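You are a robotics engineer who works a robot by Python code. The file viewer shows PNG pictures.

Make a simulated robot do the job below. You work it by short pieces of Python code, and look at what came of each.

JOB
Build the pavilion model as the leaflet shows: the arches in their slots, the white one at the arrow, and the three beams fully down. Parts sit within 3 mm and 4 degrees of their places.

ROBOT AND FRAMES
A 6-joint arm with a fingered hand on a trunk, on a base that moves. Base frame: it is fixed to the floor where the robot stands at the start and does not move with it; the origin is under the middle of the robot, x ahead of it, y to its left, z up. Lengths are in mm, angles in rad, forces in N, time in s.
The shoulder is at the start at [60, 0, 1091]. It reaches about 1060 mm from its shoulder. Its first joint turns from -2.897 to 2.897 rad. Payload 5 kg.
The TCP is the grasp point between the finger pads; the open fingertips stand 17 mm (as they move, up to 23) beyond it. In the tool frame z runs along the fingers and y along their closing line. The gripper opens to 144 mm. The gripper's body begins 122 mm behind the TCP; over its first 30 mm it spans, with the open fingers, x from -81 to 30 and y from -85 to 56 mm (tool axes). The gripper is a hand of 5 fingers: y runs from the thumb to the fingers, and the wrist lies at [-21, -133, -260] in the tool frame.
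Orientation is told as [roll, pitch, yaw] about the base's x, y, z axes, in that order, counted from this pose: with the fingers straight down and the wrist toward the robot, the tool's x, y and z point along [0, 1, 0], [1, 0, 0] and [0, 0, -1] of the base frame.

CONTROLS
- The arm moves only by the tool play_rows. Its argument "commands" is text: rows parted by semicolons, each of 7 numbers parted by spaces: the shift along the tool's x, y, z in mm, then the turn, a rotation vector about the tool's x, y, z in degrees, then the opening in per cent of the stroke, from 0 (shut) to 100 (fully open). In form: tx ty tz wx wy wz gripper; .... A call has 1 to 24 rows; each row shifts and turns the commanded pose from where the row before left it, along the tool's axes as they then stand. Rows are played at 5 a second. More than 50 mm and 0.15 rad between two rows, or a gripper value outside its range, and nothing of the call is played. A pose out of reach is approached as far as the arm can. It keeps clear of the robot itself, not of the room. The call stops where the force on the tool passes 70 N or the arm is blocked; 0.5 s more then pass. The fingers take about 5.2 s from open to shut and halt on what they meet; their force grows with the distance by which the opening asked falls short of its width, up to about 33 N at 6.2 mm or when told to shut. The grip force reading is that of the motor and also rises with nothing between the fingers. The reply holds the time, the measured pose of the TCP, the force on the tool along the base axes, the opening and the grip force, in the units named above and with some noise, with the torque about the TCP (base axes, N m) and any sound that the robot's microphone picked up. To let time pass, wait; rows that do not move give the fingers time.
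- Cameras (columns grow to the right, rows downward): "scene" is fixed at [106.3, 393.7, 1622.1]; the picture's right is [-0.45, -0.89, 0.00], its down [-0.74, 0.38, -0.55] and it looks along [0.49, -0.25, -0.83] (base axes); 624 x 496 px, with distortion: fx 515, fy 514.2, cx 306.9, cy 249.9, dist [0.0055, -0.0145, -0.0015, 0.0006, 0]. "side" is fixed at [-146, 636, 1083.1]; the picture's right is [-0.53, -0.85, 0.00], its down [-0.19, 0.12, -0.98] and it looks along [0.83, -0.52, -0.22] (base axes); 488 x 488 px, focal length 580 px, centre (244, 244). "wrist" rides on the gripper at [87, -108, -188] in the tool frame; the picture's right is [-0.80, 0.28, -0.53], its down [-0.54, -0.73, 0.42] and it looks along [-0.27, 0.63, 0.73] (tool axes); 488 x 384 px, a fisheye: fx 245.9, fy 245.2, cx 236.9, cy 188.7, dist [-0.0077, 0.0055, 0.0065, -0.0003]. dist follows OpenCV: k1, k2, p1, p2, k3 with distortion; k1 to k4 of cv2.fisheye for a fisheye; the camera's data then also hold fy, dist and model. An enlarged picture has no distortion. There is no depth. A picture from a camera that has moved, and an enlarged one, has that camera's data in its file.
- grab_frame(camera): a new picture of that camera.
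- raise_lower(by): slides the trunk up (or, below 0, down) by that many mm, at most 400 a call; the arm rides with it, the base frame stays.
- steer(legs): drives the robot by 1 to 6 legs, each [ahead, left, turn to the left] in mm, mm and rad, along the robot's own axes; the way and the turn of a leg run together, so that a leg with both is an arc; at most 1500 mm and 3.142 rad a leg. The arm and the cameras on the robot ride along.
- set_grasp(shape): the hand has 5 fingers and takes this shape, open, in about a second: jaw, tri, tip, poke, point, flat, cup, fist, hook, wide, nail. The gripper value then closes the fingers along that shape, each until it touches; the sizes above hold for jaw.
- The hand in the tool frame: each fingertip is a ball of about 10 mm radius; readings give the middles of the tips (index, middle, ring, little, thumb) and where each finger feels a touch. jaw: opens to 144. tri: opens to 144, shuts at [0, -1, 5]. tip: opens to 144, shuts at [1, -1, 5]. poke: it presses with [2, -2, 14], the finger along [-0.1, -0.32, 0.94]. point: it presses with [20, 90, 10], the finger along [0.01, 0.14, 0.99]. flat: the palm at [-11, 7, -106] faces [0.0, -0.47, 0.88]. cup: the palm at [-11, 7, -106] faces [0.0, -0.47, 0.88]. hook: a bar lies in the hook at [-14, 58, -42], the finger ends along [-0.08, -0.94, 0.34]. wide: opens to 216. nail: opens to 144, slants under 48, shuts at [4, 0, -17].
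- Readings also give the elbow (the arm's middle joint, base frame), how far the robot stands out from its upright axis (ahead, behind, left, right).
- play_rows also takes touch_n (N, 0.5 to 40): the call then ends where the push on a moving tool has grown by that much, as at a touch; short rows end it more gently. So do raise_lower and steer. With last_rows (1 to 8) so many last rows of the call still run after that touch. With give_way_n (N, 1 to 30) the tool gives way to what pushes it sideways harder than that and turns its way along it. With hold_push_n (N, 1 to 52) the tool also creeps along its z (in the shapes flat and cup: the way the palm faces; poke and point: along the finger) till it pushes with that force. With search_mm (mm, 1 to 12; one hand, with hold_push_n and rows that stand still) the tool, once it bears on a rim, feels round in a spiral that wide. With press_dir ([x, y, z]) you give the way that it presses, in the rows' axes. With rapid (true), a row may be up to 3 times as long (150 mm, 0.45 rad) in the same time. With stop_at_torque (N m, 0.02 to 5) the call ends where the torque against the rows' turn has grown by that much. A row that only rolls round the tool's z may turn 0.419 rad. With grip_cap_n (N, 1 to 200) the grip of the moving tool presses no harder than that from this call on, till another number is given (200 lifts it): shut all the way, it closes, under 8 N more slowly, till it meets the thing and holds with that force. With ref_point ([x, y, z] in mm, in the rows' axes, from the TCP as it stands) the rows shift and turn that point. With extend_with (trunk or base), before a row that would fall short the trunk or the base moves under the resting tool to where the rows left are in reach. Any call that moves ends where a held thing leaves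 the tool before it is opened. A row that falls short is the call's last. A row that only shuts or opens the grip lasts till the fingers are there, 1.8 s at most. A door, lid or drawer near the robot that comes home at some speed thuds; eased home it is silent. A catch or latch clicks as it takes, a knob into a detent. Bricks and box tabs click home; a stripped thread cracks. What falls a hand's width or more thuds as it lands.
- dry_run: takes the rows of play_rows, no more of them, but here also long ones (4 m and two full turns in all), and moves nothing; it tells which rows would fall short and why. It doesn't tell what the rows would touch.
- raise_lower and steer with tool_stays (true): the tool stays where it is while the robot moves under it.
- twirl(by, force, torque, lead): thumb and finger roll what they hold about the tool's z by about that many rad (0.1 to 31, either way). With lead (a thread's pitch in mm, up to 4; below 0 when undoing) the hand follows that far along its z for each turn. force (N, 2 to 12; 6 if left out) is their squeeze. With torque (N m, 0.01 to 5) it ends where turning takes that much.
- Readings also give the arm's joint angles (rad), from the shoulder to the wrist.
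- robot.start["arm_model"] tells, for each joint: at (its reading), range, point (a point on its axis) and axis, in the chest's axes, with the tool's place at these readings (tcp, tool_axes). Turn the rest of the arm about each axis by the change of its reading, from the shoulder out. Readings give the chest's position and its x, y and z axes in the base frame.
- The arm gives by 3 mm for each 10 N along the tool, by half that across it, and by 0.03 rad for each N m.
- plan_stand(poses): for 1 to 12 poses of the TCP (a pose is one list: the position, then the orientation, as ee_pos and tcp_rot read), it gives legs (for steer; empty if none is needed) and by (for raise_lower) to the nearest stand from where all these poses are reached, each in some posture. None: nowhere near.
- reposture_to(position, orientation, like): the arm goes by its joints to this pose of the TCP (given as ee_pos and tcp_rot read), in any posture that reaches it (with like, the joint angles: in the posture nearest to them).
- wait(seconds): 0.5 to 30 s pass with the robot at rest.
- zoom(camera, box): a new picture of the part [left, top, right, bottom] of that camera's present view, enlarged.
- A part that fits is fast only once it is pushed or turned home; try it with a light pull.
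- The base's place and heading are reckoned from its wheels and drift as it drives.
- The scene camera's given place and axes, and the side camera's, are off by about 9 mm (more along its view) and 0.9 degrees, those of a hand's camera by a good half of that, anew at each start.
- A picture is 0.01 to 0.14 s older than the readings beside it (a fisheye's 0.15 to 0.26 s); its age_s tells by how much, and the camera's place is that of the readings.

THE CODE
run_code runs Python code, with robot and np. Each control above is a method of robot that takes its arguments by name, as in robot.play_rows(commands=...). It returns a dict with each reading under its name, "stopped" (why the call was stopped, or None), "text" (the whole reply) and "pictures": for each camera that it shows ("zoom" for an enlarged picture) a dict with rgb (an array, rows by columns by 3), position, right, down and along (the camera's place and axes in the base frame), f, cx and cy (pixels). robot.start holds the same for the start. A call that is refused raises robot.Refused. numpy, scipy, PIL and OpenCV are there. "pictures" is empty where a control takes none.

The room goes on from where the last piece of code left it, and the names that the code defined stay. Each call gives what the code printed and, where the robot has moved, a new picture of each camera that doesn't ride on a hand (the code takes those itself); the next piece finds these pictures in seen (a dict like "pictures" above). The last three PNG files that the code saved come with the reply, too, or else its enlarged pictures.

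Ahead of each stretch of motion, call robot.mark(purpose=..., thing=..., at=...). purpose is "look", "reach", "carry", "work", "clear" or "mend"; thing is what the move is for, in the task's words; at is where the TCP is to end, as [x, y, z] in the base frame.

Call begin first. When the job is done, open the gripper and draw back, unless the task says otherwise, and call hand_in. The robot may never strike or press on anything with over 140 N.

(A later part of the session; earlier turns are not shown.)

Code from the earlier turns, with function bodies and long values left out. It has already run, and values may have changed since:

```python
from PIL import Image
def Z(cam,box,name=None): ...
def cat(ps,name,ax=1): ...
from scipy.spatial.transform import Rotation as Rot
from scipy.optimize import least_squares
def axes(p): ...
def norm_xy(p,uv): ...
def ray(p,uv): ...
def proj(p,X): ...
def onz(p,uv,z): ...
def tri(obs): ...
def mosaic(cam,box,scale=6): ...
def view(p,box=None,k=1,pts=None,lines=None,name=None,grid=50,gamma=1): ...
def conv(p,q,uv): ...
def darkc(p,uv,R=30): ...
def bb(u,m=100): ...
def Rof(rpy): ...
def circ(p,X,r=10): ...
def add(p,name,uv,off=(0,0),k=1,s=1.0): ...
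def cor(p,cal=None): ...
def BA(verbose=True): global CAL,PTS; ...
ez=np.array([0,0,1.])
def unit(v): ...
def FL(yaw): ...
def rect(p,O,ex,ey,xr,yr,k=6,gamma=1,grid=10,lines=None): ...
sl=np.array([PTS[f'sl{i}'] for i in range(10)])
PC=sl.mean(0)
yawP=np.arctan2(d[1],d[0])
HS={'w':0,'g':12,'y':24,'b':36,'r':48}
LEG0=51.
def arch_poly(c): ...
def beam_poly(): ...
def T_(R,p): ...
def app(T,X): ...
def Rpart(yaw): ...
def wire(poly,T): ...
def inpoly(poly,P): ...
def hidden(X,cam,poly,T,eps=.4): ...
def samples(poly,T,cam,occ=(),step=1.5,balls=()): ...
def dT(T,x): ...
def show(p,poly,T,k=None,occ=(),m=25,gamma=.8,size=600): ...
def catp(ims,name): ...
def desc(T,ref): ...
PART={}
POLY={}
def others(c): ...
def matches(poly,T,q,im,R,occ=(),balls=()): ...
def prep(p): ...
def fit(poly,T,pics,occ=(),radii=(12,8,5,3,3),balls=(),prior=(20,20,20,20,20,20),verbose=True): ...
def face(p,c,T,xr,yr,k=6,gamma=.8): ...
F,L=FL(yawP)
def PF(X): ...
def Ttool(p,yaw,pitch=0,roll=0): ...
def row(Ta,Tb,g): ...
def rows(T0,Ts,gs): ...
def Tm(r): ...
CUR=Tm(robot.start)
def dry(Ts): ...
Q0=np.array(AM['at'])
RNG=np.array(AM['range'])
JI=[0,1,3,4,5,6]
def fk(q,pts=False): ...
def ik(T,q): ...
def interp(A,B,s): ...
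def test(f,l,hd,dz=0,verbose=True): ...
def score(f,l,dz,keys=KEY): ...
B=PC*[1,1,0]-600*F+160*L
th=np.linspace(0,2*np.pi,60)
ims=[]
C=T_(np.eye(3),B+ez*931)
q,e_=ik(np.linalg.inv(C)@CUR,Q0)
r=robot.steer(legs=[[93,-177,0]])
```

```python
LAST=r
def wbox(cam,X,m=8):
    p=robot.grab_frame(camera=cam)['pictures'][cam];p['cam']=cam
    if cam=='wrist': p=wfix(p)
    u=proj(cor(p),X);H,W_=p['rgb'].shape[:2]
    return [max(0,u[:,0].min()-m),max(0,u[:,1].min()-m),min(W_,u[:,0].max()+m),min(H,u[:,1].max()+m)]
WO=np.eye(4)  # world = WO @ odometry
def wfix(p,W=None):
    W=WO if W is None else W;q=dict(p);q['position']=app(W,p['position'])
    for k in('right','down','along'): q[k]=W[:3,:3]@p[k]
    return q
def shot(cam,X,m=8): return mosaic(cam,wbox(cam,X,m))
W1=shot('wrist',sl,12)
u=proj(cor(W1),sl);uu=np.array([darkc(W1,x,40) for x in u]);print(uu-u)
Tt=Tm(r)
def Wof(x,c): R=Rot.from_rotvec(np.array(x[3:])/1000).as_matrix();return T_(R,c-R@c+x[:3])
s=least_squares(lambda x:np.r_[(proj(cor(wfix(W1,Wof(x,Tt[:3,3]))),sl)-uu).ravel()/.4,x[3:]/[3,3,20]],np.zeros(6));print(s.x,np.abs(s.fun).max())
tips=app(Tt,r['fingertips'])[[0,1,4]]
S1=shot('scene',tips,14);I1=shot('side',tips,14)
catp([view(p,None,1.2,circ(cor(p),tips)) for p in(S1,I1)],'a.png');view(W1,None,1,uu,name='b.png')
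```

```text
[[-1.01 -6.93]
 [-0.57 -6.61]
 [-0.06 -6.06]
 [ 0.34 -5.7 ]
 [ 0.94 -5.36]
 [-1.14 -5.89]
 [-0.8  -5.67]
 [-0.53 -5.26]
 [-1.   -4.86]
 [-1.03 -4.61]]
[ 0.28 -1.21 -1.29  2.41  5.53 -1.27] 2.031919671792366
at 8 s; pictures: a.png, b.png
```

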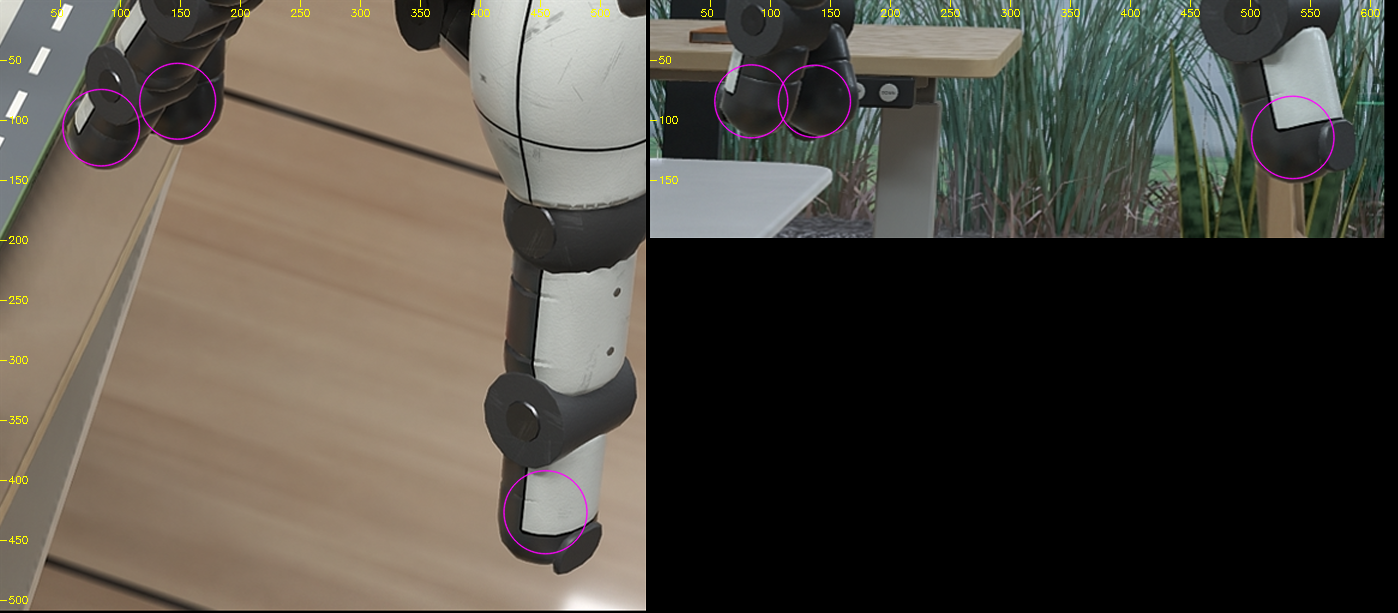

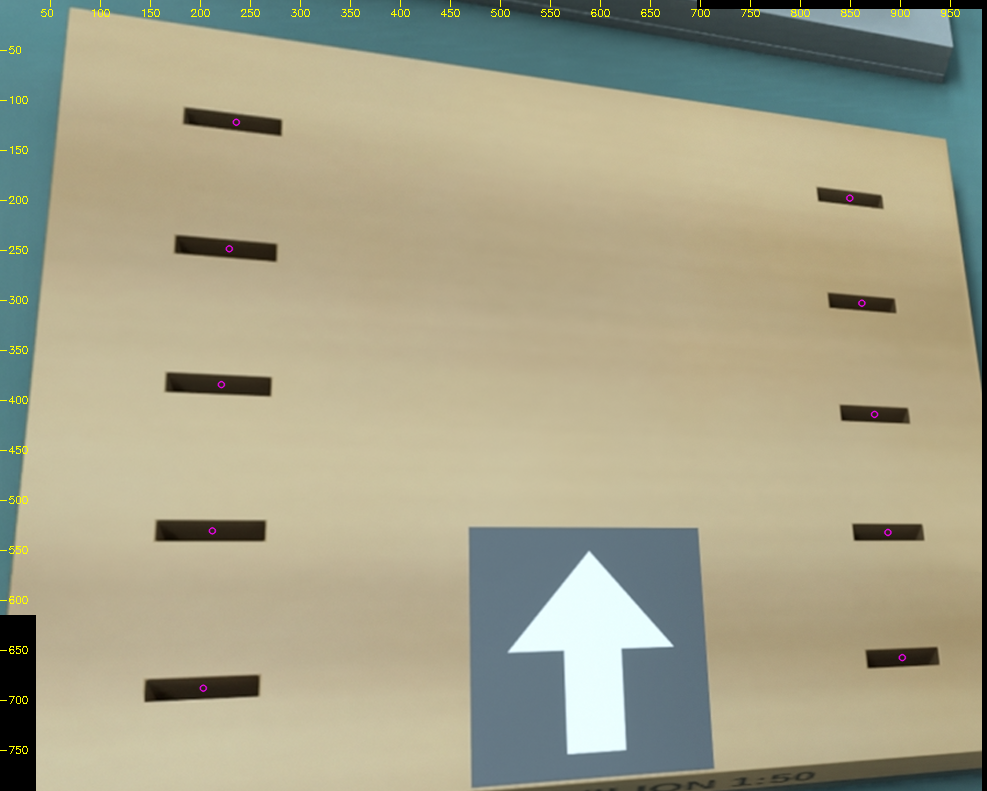

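```python
from math import comb
CMD=Tm(LAST)
def bez(P,s):
    n=len(P)-1;s=np.atleast_1d(s)[:,None];return sum(comb(n,i)*s**i*(1-s)**(n-i)*np.array(P[i],float) for i in range(n+1))
def ease(n,a=.3):
    t=(np.arange(n)+.5)/n;v=np.minimum(1,np.minimum(t,1-t)/a);return np.cumsum(v)/v.sum()
def curve(A,Bt,via=(),n=10,rot=(0,1),a=.3):
    P=[A[:3,3],*via,Bt[:3,3]];ss=np.linspace(0,1,400);X=bez(P,ss);l=np.r_[0,np.cumsum(np.linalg.norm(np.diff(X,axis=0),axis=1))]+ss*1e-6
    out=[]
    for e_ in ease(n,a):
        k=np.clip((e_-rot[0])/(rot[1]-rot[0]),0,1);T=interp(A,Bt,k);T[:3,3]=bez(P,np.interp(e_*l[-1],l,ss))[0];out.append(T)
    return out
def brief(r): print({k:r[k] for k in r if k not in('text','pictures','elbow','stands out','chest axes','robot x, y, heading','shape','trunk travel left (down, up)')})
def play(Ts,gs,**kw):
    global CMD,LAST
    r=robot.play_rows(commands=rows(CMD,Ts,gs),**kw);LAST=r;CMD=Ts[-1].copy();brief(r);print('meas-cmd',desc(Tm(r),CMD));return r
def yawof(T): return np.arctan2(T[1,0],T[0,0])+np.pi/2
Gw=Ttool(app(PART['w'],[0,0,28]),yawof(PART['w']))
H=Gw.copy();H[2,3]+=40
robot.mark(purpose='reach',thing='white arch',at=Gw[:3,3].tolist())
Ts=curve(CMD,H,[(540,60,1000),H[:3,3]+[10,-10,110]],n=24,rot=(0,.9))
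print(robot.dry_run(commands=rows(CMD,Ts,16))['text'])
r=play(Ts,16)
```

```text
would fall short: row 4, 5, 6, 7, 8, 9, 10, 11, 12, 13, 14, 15 (row 4: the arm would meet the robot's body; short by 6.0 mm and 0.0 rad; another posture of the arm reaches the last pose; with extend_with the robot looks for a place from which the rows are in reach)
fingertips at the last pose, as now bent (base frame): [[402.0, 378.0, 863.0], [418.0, 356.0, 862.0], [353.0, 287.0, 946.0], [361.0, 272.0, 956.0], [273.0, 276.0, 865.0]]
{'stopped': None, 't': 9.0, 'ee_pos': [591.9, -196.6, 1003.5], 'tcp_rot': [-0.007, 0.001, 0.042], 'wrist_force': [-0.5, 0.4, 1.0], 'wrist_torque': [0.01, 0.0, 0.03], 'gripper_width': 67.4, 'gripper_force': 0.0, 'fingertips': [[10.9, 39.3, 6.1], [-12.6, 43.0, 6.3], [-35.3, -10.3, -78.7], [-52.4, -11.1, -87.4], [-0.2, -44.3, 4.2]], 'joint angles': [-0.073, -0.511, 0.0, 2.162, -0.297, 0.988, -0.216], 'out of reach, approached as far as the arm can': "row 4 (row 4: the arm would meet the robot's body; short by 7.0 mm and 0.0 rad)", "joints allow a turn about the tool's z of": [2.443, -1.92], 'chest position': [126.7, -244.3, 932.1]}
meas-cmd [-570.22  -81.03 -136.42    0.17   -0.38   31.34]
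at 9 s; pictures: scene, side
```

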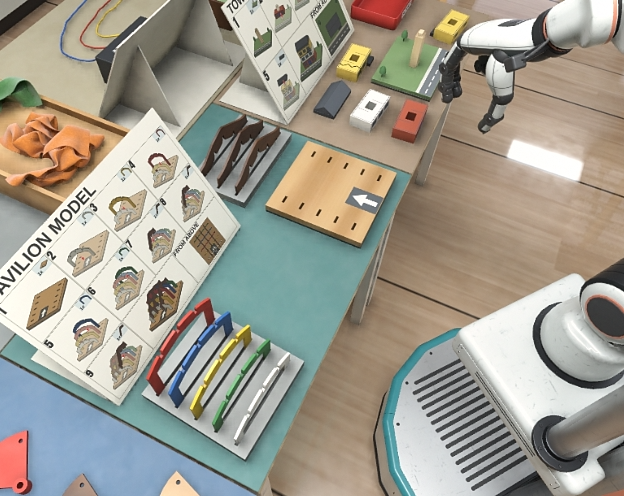

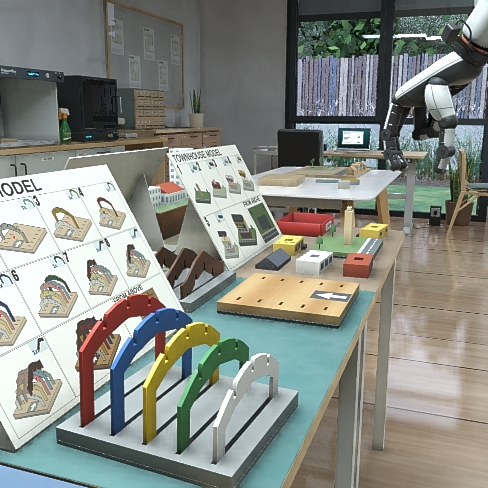

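```python
CMD=Tm(LAST)
def ok(Ts,T0=None,g=16):
    r=robot.dry_run(commands=rows(CMD if T0 is None else T0,Ts,g));return r.get('would fall short')
def play(Ts,gs,**kw):
    global CMD,LAST
    bad=ok(Ts)
    assert not bad,bad
    r=robot.play_rows(commands=rows(CMD,Ts,gs),**kw);LAST=r;CMD=Ts[-1].copy();brief(r);d=desc(Tm(r),CMD);print('meas-cmd',d)
    if r['stopped'] or np.linalg.norm(d[:3])>5: CMD=Tm(r);print('CMD reset')
    return r
Ts=curve(CMD,H,[(640,30,940),H[:3,3]+[60,-50,70]],n=22,rot=(0.05,.9))
CH=T_(np.eye(3),[126.5,-244,932])
q=np.array(LAST['joint angles'])
for T in Ts: q,_=ik(np.linalg.inv(CH)@T,q);print(PF(T[:3,3]),q[JI])
print(ok(Ts))
print(ok(Ts[1::3]+[Gw,Ttool(PC-90*F+300*L+ez*130,.62),Ttool(PC-80*F+150*L+ez*130,.64),Ttool(PC-80*F+ez*130,yawP),Ttool(PC-80*F+ez*60,yawP),Ttool(PC+150*L+ez*240,yawP),Ttool(PC+ez*200,yawP),Ttool(PC+ez*170,yawP+np.pi/2),Ttool(PC+ez*120,yawP+np.pi/2),Ttool(PC+ez*200,yawP),Ttool(PC+ez*110+44*L,yawP-np.pi/2)]))
```

```text
[-203.41  -88.57 1002.7 ] [-0.09 -0.5   2.16 -0.31  0.98 -0.19]
[-196.83  -82.73 1000.33] [-0.12 -0.5   2.17 -0.33  0.97 -0.15]
[-186.23  -72.54  996.47] [-0.17 -0.48  2.17 -0.37  0.96 -0.07]
[-172.25  -57.39  991.29] [-0.23 -0.47  2.17 -0.4   0.95 -0.01]
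[-155.75  -36.51  984.99] [-0.31 -0.44  2.17 -0.44  0.93  0.06]
[-137.87   -9.2   977.86] [-0.4  -0.42  2.16 -0.48  0.91  0.15]
[-119.9    25.11  970.15] [-0.5  -0.39  2.16 -0.53  0.9   0.24]
[-104.92   61.61  962.99] [-0.6  -0.35  2.15 -0.58  0.9   0.34]
[-92.94  99.31 956.38] [-0.7  -0.32  2.14 -0.63  0.89  0.42]
[-83.64 137.82 950.13] [-0.8  -0.29  2.13 -0.67  0.9   0.5 ]
[-76.73 176.86 944.08] [-0.89 -0.25  2.11 -0.71  0.9   0.58]
[-71.95 216.22 938.04] [-0.97 -0.21  2.09 -0.75  0.9   0.64]
[-69.09 255.74 931.8 ] [-1.06 -0.17  2.07 -0.78  0.91  0.7 ]
[-67.97 295.27 925.11] [-1.14 -0.12  2.04 -0.81  0.91  0.76]
[-68.47 334.67 917.63] [-1.21 -0.07  2.   -0.83  0.91  0.81]
[-70.44 373.16 908.99] [-1.28 -0.02  1.97 -0.85  0.91  0.85]
[-73.23 405.25 900.08] [-1.33  0.03  1.94 -0.87  0.9   0.89]
[-76.27 430.87 891.03] [-1.38  0.07  1.92 -0.89  0.91  0.94]
[-79.09 450.02 882.23] [-1.41  0.11  1.9  -0.91  0.91  0.98]
[-81.34 462.9  874.51] [-1.43  0.14  1.88 -0.93  0.92  1.02]
[-82.76 470.07 869.06] [-1.45  0.15  1.88 -0.94  0.92  1.04]
[-83.24 472.32 867.08] [-1.45  0.16  1.88 -0.94  0.91  1.05]
None
None
at 10 s; pictures: scene, side
```

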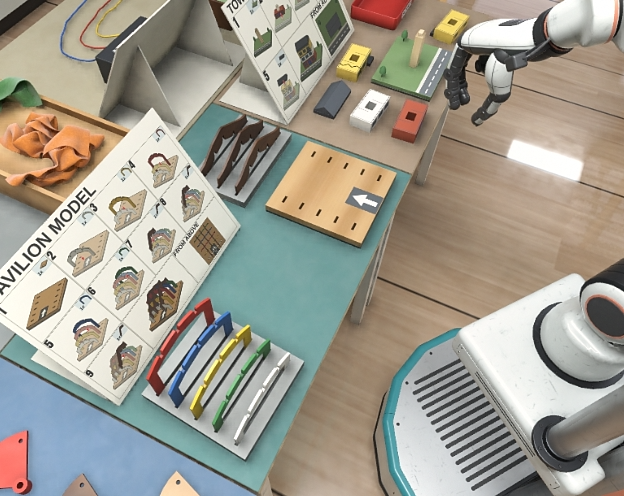

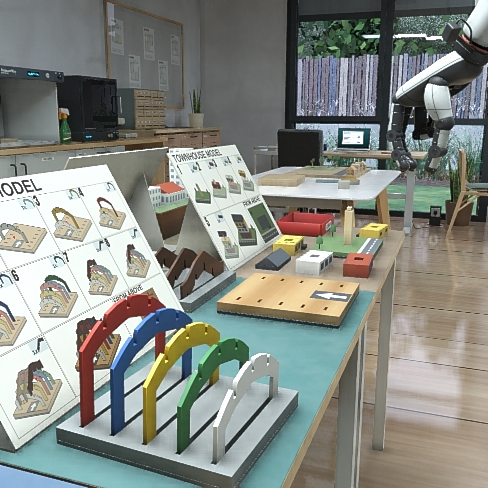

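```python
r=play(Ts,16)
def tipsof(r): return app(WO@Tm(r),r['fingertips'])[[0,1,4]]
tips=tipsof(r);X=np.r_[tips,tips+ez*110,app(PART['w'],[[-82,0,-40],[82,0,-40],[0,60,35]])]
S1=shot('scene',X,14);I1=shot('side',X,14)
catp([view(p,None,.7,circ(cor(p),tips),gamma=.7) for p in(S1,I1)],'a.png')
Image.fromarray(robot.grab_frame(camera='wrist')['pictures']['wrist']['rgb']).resize((976,768)).save('b.png')
```

```text
{'stopped': None, 't': 15.3, 'ee_pos': [343.8, 323.0, 873.2], 'tcp_rot': [0.008, -0.003, 0.58], 'wrist_force': [-0.7, -0.4, 0.1], 'wrist_torque': [-0.01, 0.02, 0.02], 'gripper_width': 24.8, 'gripper_force': 0.1, 'fingertips': [[13.4, 21.3, 5.1], [-13.0, 21.9, 5.1], [-36.0, -10.1, -78.8], [-52.4, -11.1, -87.4], [0.4, -22.6, 3.5]], 'joint angles': [-1.445, 0.141, 0.0, 1.88, -0.941, 0.92, 1.047], "joints allow a turn about the tool's z of": [1.92, -0.524], 'chest position': [126.9, -241.7, 931.7]}
meas-cmd [-0.34  1.32 -6.12 -0.17  0.46  0.51]
CMD reset
at 15 s; pictures: scene, side, a.png, b.png
```

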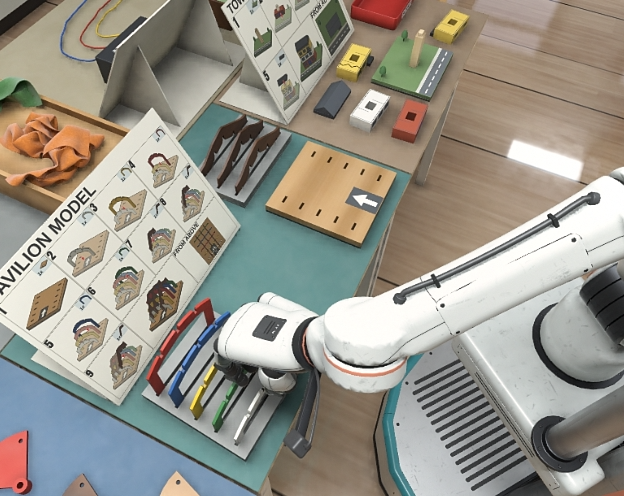

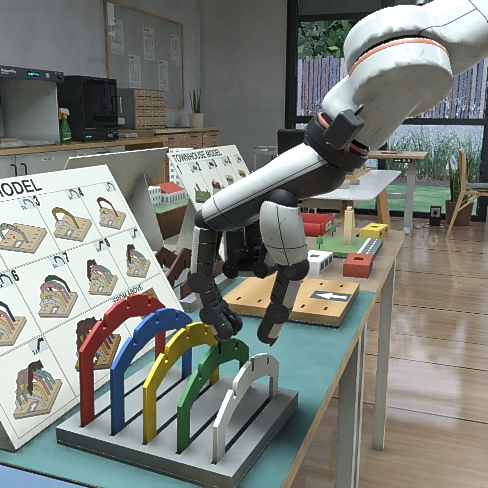

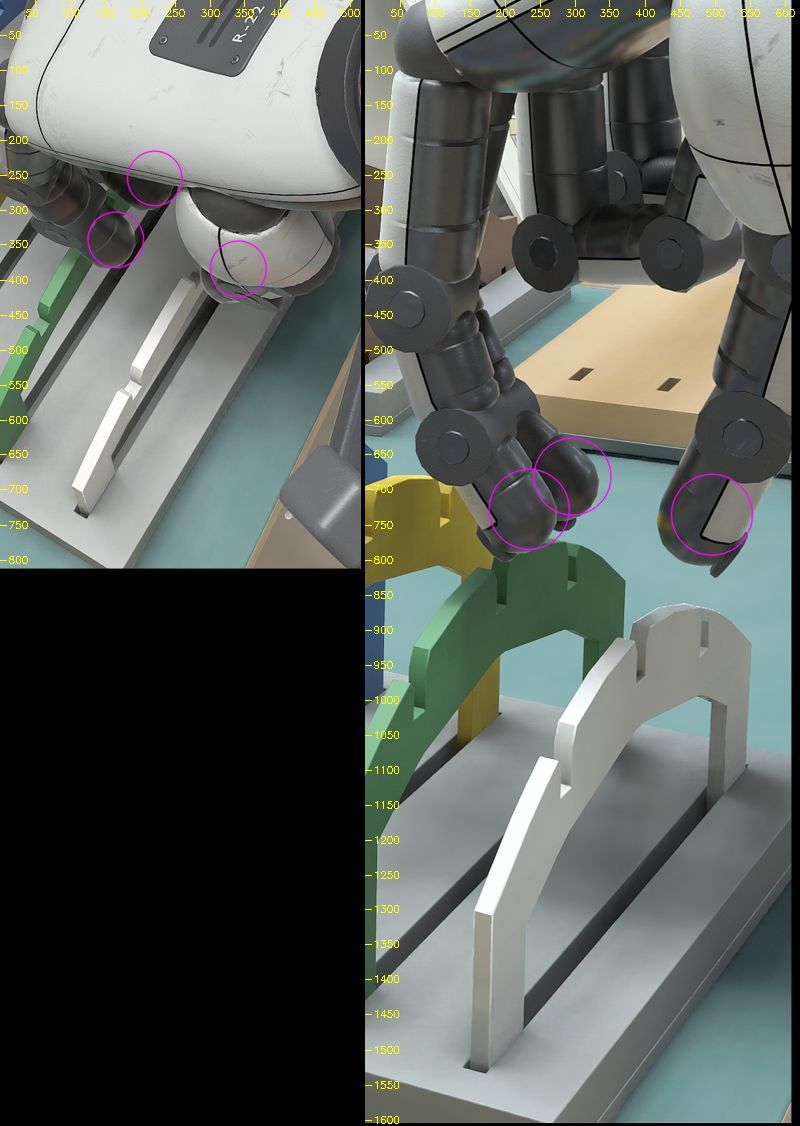

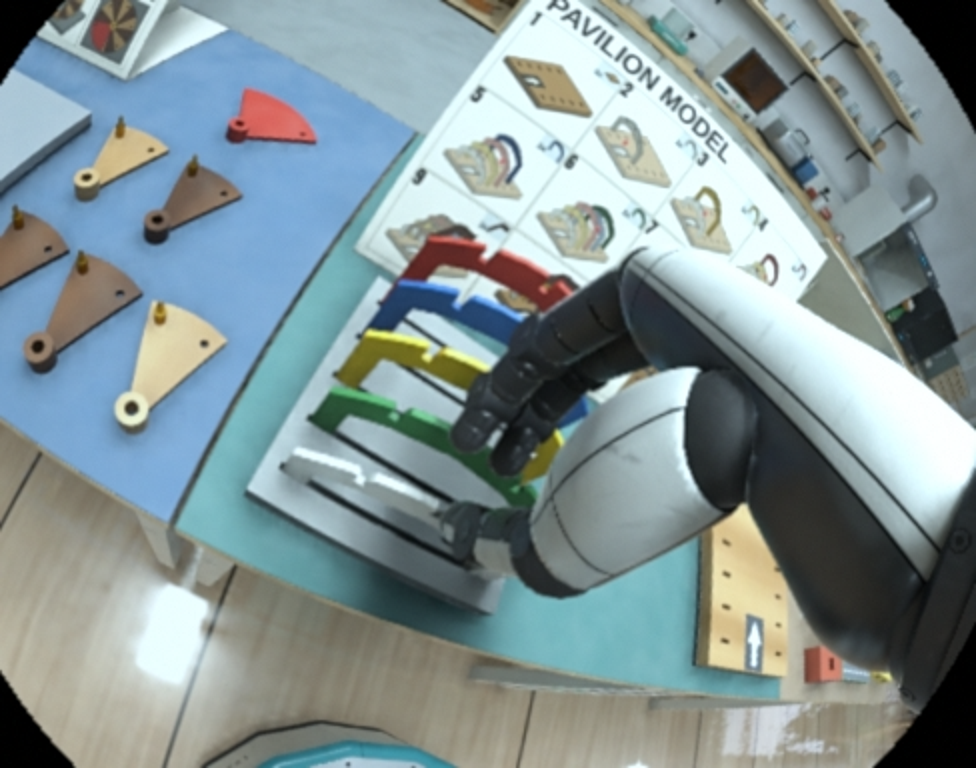

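```python
allX=np.concatenate([app(PART[c],[[-82,0,-40],[82,0,-40],[0,0,35],[-82,0,0],[82,0,0]]) for c in 'wgybr'])
W1=shot('wrist',allX,6)
def fitcam(p,items,x0=np.zeros(6),radii=(30,20,12,8,5,3,3),c=None):
    im=prep(p);x=np.array(x0,float)
    for R in radii:
        q=cor(wfix(p,Wof(x,c)));data=[]
        for k in items:
            m=matches(POLY[k],PART[k],q,im,R,others(k))
            if m: data.append((app(PART[k],m[1]),)+m[2:])
        X,V,N,Wt=[np.concatenate(z) for z in zip(*data)]
        s=least_squares(lambda x:np.r_[((proj(cor(wfix(p,Wof(x,c))),X)-V)*N).sum(1)*Wt,x/10],x,loss='cauchy',f_scale=max(.7,R/4));x=s.x
    print('cam fit',x,len(X),np.median(np.abs(s.fun)));return Wof(x,c)
Tt=Tm(LAST);Wc=fitcam(W1,'wgybr',c=Tt[:3,3])
q=cor(wfix(W1,Wc));view(W1,None,.8,circ(q,app(Wc@Tt,LAST['fingertips'])[[0,1,4]]),lines=[proj(q,wire(POLY[c],PART[c])[0]) for c in 'wgybr'],name='a.png',gamma=.7)
view(I1,[0,330,620,900],1.8,circ(cor(I1),app(Wc@Tt,LAST['fingertips'])[[0,1,4]]),name='b.png',gamma=.6)
print(W1['position'],app(Tt,[87,-108,-188]))
```

```text
cam fit [ 1.83  3.57 -1.44 -1.41 -4.85 -3.69] 2137 0.6520402925242891
[ 205.3  336.1 1061.5] [ 206.14  335.02 1061.57]
at 15 s; pictures: a.png, b.png
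```

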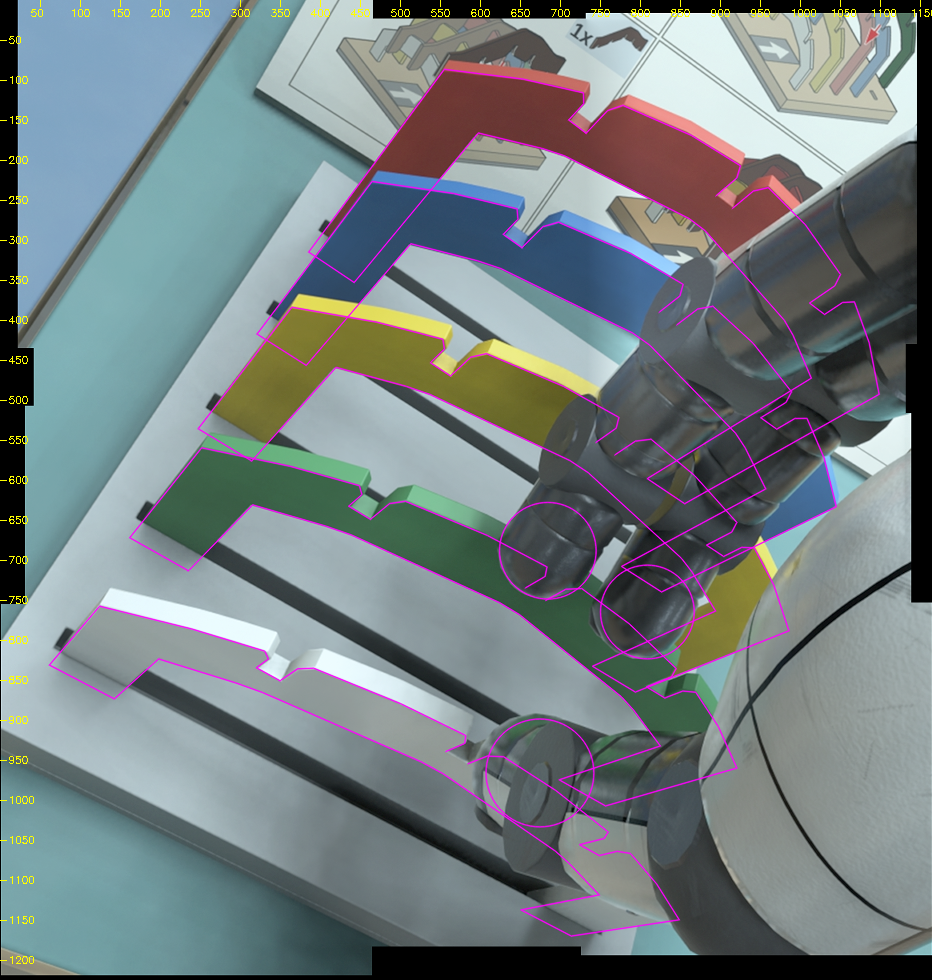

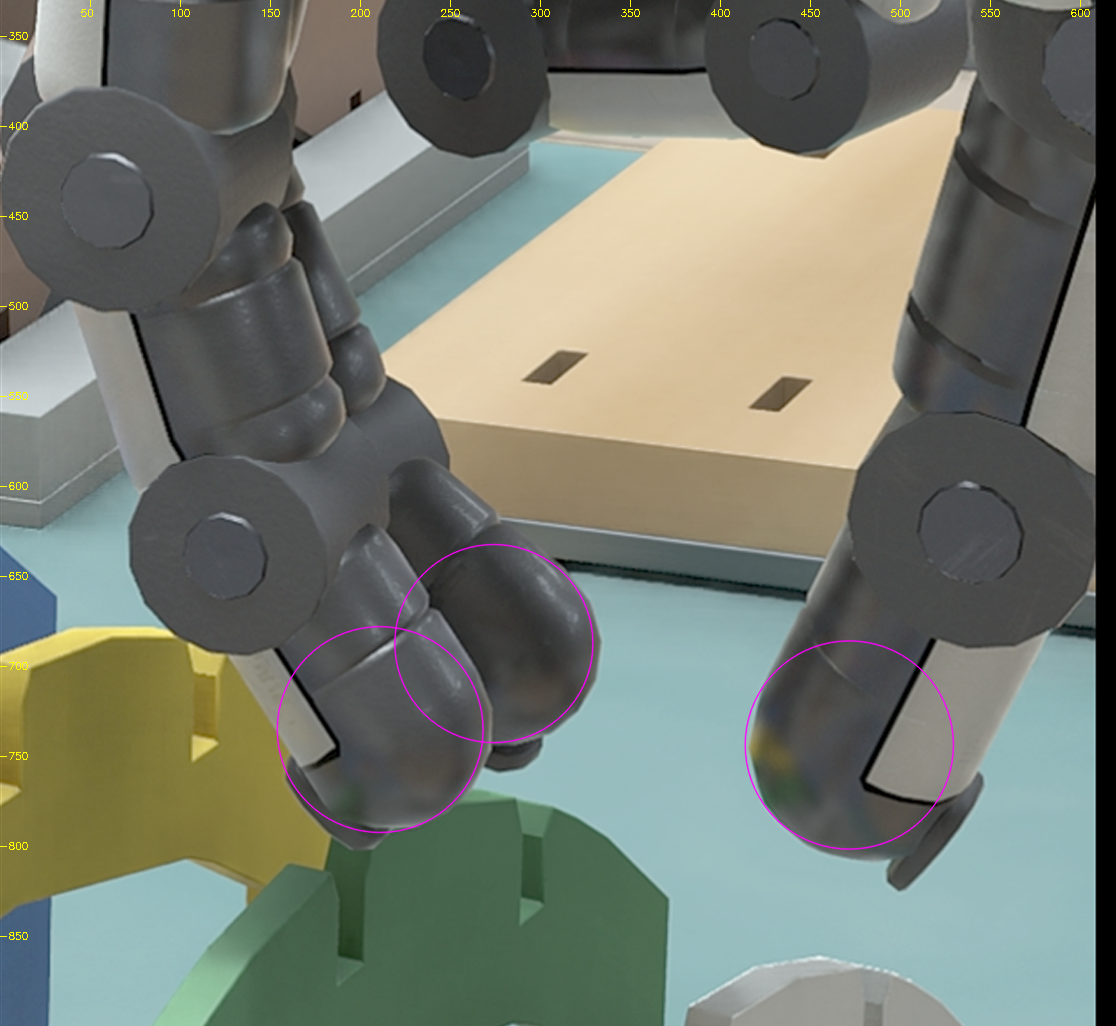

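```python
HT=Wc@Tt;Hi=np.linalg.inv(HT)
for n,a_,b_ in(('DIP',(225,557),(566,440)),('PIP',(107,202),(675,305)),('thumb IP',(970,533),(535,792))):
    X,e_=tri([(cor(I1),(a_[0]/1.8,330+a_[1]/1.8)),(q,np.array(b_)/.8)]);print(n,app(Hi,X),e_)
print(LAST['fingertips'])
print(desc(HT,Gw))
```

```text
DIP [ 26.01  31.7  -14.95] [0.21, 0.21]
PIP [ 29.17  42.88 -49.76] [0.59, 0.59]
thumb IP [ 13.96 -39.37 -24.93] [0.38, 0.38]
[[13.4, 21.3, 5.1], [-13.0, 21.9, 5.1], [-36.0, -10.1, -78.8], [-52.4, -11.1, -87.4], [0.4, -22.6, 3.5]]
[  1.61   4.82 -44.68  -0.36   0.24   0.72]
at 15 s; pictures: none, as the robot has not moved
```

```python
def play(Ts,gs,**kw):
    global CMD,LAST
    bad=ok(Ts)
    assert not bad,bad
    off=CMD@np.linalg.inv(Tm(LAST))
    r=robot.play_rows(commands=rows(CMD,Ts,gs),**kw);LAST=r;CMD=Ts[-1].copy();brief(r);d=desc(off@Tm(r),CMD);print('meas-cmd',d)
    if r['stopped']: CMD=off@Tm(r);print('CMD reset')
    return r
def Rx(d): return T_(Rot.from_euler('x',d,degrees=True).as_matrix(),[0,0,0])
def Ry(d): return T_(Rot.from_euler('y',d,degrees=True).as_matrix(),[0,0,0])
def Rz(d): return T_(Rot.from_euler('z',d,degrees=True).as_matrix(),[0,0,0])
def Tr(x,y,z): return T_(np.eye(3),[x,y,z])
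FLIP=Ry(180)   # part axes -> tool axes
PIN=np.array([0,-.6,4.5])
def grip(x,z,pitch=3.7,roll=0): return Tr(x,0,z)@Ry(roll)@Rx(pitch)@FLIP@Tr(*-PIN)
def upright(c):
    Lg=LEG0+HS[c];return T_(Rpart(yawof(PART[c])),app(PART[c],[0,0,-Lg]))@Tr(0,0,Lg)
def leaned(c,a): Lg=LEG0+HS[c];return upright(c)@Tr(0,0,-Lg)@Rx(a)@Tr(0,0,Lg)
CMD=HT.copy()
Aw=leaned('w',4.0);Gw=Aw@grip(0,26,3)
print(desc(Gw@Tr(*PIN)@FLIP,PART['w']))
P1=Gw.copy();P1[:3,3]+=ez*9+FL(.59)[0]*2.0
Ts=curve(CMD,Gw,[P1[:3,3]+ez*14,P1[:3,3],P1[:3,3]-ez*3],n=10,rot=(0,.6))
for T in Ts: print(app(np.linalg.inv(PART['w'])@T,[[0,15.7,5],[0,-16.3,3.5],[0,32.2,-11.5]]).ravel())
r=play(Ts,8.4)
tips=app(CMD,r['fingertips'])[[0,1,4]];X=np.r_[tips,tips+ez*60,app(PART['w'],[[-82,0,-40],[82,0,-40],[0,60,35]])]
I1=shot('side',X,14);view(I1,None,.9,circ(cor(I1),tips),gamma=.7,name='a.png')
```

```text
[-0.37 -3.58 25.92  5.66 -0.27  0.02]
[ -1.56  21.16  66.38  -1.95 -10.82  68.28  -1.38  37.86  82.68]
[ -1.39  20.26  63.67  -1.73 -11.74  65.13  -1.24  36.74  80.2 ]
[ -1.14  18.92  59.11  -1.4  -13.11  59.83  -1.05  35.01  76.01]
[ -0.9   17.55  53.56  -1.06 -14.49  53.39  -0.87  33.17  70.89]
[ -0.71  16.43  47.95  -0.76 -15.59  46.9   -0.75  31.57  65.71]
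[ -0.56  15.53  42.17  -0.55 -16.46  40.5   -0.65  30.32  60.21]
[ -0.44  14.72  36.04  -0.43 -17.27  34.38  -0.53  29.51  54.09]
[ -0.39  13.87  30.97  -0.38 -18.12  29.3   -0.48  28.66  49.02]
[ -0.38  13.03  28.    -0.37 -18.96  26.33  -0.47  27.82  46.05]
[ -0.37  12.69  27.03  -0.36 -19.3   25.36  -0.46  27.48  45.07]
{'stopped': None, 't': 17.6, 'ee_pos': [336.9, 316.3, 831.4], 'tcp_rot': [0.0, -0.119, 0.601], 'wrist_force': [-0.4, -0.5, 0.3], 'wrist_torque': [-0.01, -0.02, -0.02], 'gripper_width': 11.0, 'gripper_force': 0.0, 'fingertips': [[12.0, 16.2, 6.1], [-11.5, 16.9, 6.0], [-35.9, -9.6, -79.4], [-51.6, -10.7, -88.2], [0.1, -17.8, 4.5]], 'joint angles': [-1.506, 0.148, 0.0, 2.028, -1.215, 0.822, 1.401], "joints allow a turn about the tool's z of": [3.142, -0.524], 'chest position': [126.9, -241.7, 931.7]}
meas-cmd [-0.63 -0.96 -0.6  -0.   -0.16 -0.5 ]
at 18 s; pictures: scene, side, a.png
```

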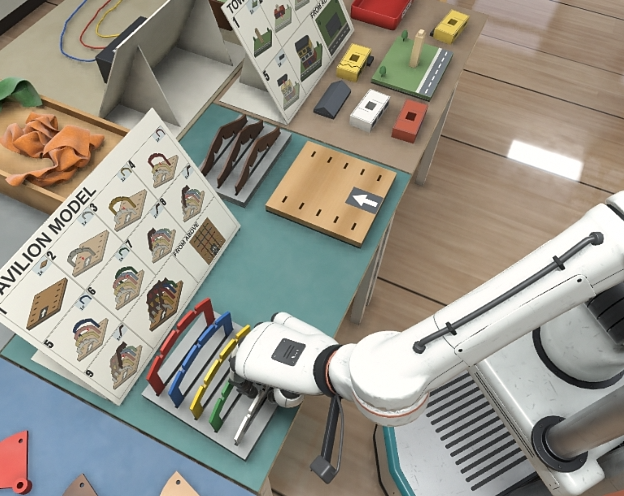

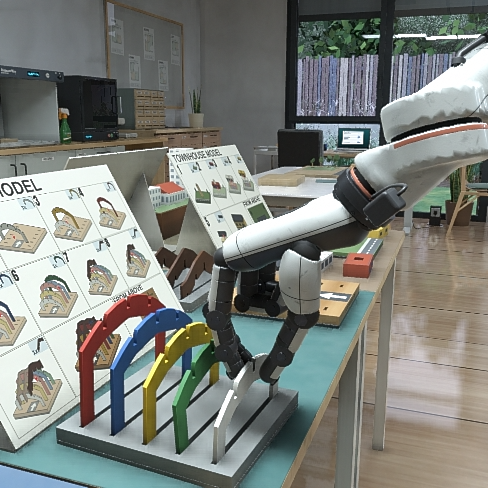

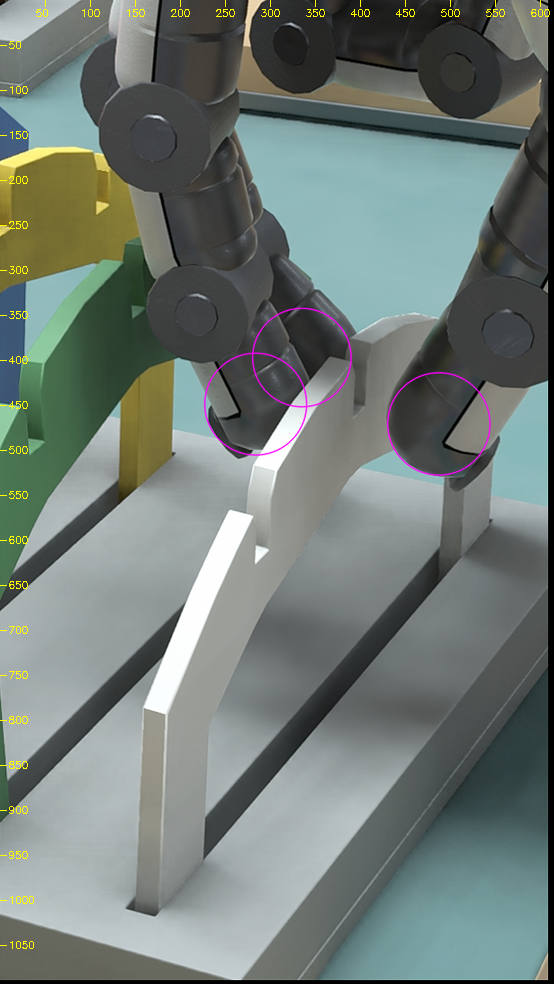

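```python
def corners(c,T): P=POLY[c];return app(T,np.c_[P[:,0],0*P[:,0],P[:,1]])
def pair(X,m=8): return [shot('scene',X,m),shot('side',X,m)]
r=play([CMD.copy()],0,grip_cap_n=20)
P=pair(np.r_[corners('w',PART['w']),corners('g',PART['g'])])
Tw=fit(POLY['w'],Aw,P,others('w'));print(desc(Tw,Aw))
print('green',desc(fit(POLY['g'],PART['g'],P,others('g')),PART['g']))
catp([show(p,POLY['w'],Tw) for p in P],'a.png')
```

```text
{'stopped': None, 't': 18.5, 'ee_pos': [338.9, 317.5, 831.0], 'tcp_rot': [0.0, -0.119, 0.601], 'wrist_force': [0.2, 1.4, 0.4], 'mean force': [0.9, 0.17, 0.36], 'wrist_torque': [0.04, -0.01, 0.02], 'gripper_width': 2.5, 'gripper_force': 19.7, 'fingertips': [[11.6, 11.2, 6.2], [-12.3, 11.2, 5.1], [-34.5, -10.5, -80.6], [-52.4, -10.9, -89.6], [0.2, -10.7, 4.0]], 'touch': [[12.3, 2.9, 4.7], [-11.3, 3.5, 4.9], None, None, [1.0, -1.6, 4.4]], 'joint angles': [-1.504, 0.148, 0.0, 2.028, -1.215, 0.819, 1.403], "joints allow a turn about the tool's z of": [3.142, -0.524], 'chest position': [126.9, -241.6, 931.6]}
meas-cmd [-0.14  2.26  0.67  0.    0.    0.  ]
fit [('scene', 314, 0.28), ('side', 352, 0.5)]
[ 0.55  0.65 -0.27 -0.07  0.44 -0.04]
fit [('scene', 183, 0.9), ('side', 109, 1.18)]
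green [-0.92  0.29 -1.52 -0.15  0.4  -0.92]
at 19 s; pictures: scene, side, a.png
```

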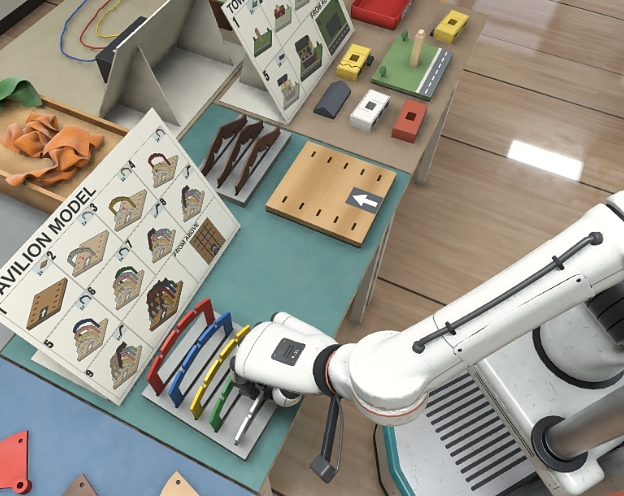

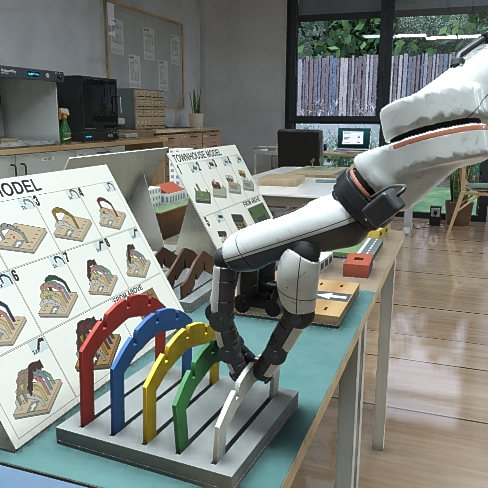

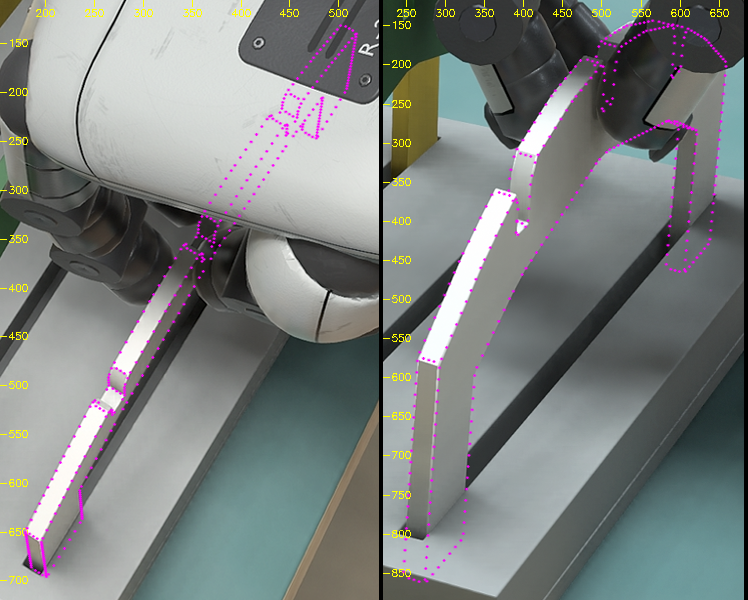

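```python
SLOTF={'w':-80,'y':-40,'r':0,'b':40,'g':80}
def seat(c,h): return T_(Rpart(yawP),PC+SLOTF[c]*1.00045*F+ez*(h+LEG0+HS[c]))
INH=np.linalg.inv(CMD)@Tw
def tool(Tp): return Tp@np.linalg.inv(INH)
robot.mark(purpose='carry',thing='white arch',at=tool(seat('w',-14))[:3,3].tolist())
E=tool(seat('w',14));up=Tw[:3,2];p0=CMD[:3,3]
def carry(A,E,up,h,n,lift=18,rot=(.08,.85),via=None):
    p0=A[:3,3];P=[p0+up*lift,p0+up*(lift+h),p0+up*(lift+h)]+(via or [])+[E[:3,3]+ez*h,E[:3,3]]
    X=np.r_[np.linspace(p0,P[0],20)[:-1],bez(P,np.linspace(0,1,400))];l=np.r_[0,np.cumsum(np.linalg.norm(np.diff(X,axis=0),axis=1))]
    t=np.arange(1,n+1)/n;es=.8*(t**3*(10-15*t+6*t*t))+.2*ease(n);out=[]
    for e_ in es:
        T=interp(A,E,np.clip((e_-rot[0])/(rot[1]-rot[0]),0,1));T[:3,3]=[np.interp(e_*l[-1],l,X[:,i]) for i in range(3)];out.append(T)
    return out
Ts=carry(CMD,E,up,30,22)
for T in Ts: print(PF(app(T@INH,[[-82,0,-51],[82,0,-51]])).ravel())
r=play(Ts,0)
Tw=CMD@INH;X=np.r_[corners('w',Tw),sl[[4,9]]];P=pair(X)
Tw=fit(POLY['w'],Tw,P,radii=(25,18,12,8,5,3,3));print(desc(Tw,seat('w',14)))
catp([show(p,POLY['w'],Tw,m=60,size=800) for p in P],'a.png')
W1=shot('wrist',X);view(W1,None,1,name='b.png')
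```

```text
[-74.85 554.13 749.35 -86.84 390.57 748.09]
[-75.11 554.12 753.12 -87.1  390.56 751.86]
[-75.67 554.1  761.22 -87.66 390.54 759.96]
[-76.57 553.31 774.49 -88.56 389.76 773.23]
[-77.13 538.53 785.27 -88.98 374.97 784.03]
[-77.67 514.19 789.92 -88.75 350.57 788.79]
[-78.12 484.02 792.76 -88.27 320.34 791.75]
[-78.55 449.72 794.64 -87.65 285.98 793.76]
[-78.98 412.24 795.88 -86.92 248.43 795.14]
[-79.39 372.54 796.61 -86.12 208.67 796.01]
[-79.81 331.69 796.89 -85.27 167.78 796.42]
[-80.21 290.84 796.74 -84.42 126.89 796.39]
[-80.6  251.1  796.17 -83.58  87.13 795.93]
[-80.96 213.57 795.17 -82.78  49.58 795.03]
[-81.28 179.19 793.73 -82.04  15.19 793.68]
[-81.4  148.88 791.85 -81.4  -15.12 791.85]
[-80.9  124.14 789.61 -80.9  -39.86 789.61]
[-80.51 105.24 787.02 -80.51 -58.76 787.02]
[-80.24  92.19 784.15 -80.24 -71.81 784.15]
[-80.09  84.69 781.11 -80.09 -79.31 781.11]
[-80.04  82.14 778.41 -80.04 -81.86 778.41]
[-80.04  82.   777.58 -80.04 -82.   777.58]
{'stopped': None, 't': 23.7, 'ee_pos': [636.2, -48.0, 859.6], 'tcp_rot': [-0.007, -0.053, 0.674], 'wrist_force': [0.3, 0.6, 0.0], 'wrist_torque': [0.02, -0.02, 0.03], 'gripper_width': 1.7, 'gripper_force': 19.9, 'fingertips': [[12.2, 11.1, 4.8], [-12.0, 10.1, 5.2], [-35.7, -7.4, -93.1], [-52.1, -6.4, -99.8], [0.2, -10.7, 4.0]], 'touch': [[11.9, 3.8, 4.7], [-11.5, 3.3, 4.8], None, None, [1.2, -1.6, 4.1]], 'joint angles': [-0.248, -0.157, 0.0, 2.26, 0.483, 0.532, -1.04], "joints allow a turn about the tool's z of": [0.0, -1.745], 'chest position': [127.2, -243.9, 931.0]}
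meas-cmd [ 1.05 -2.31  1.07 -0.15  0.02  0.06]
fit [('scene', 510, 0.29), ('side', 477, 0.38)]
[ 1.01  1.66 -0.84 -0.66 -0.57 -0.35]
at 24 s; pictures: scene, side, a.png, b.png
```

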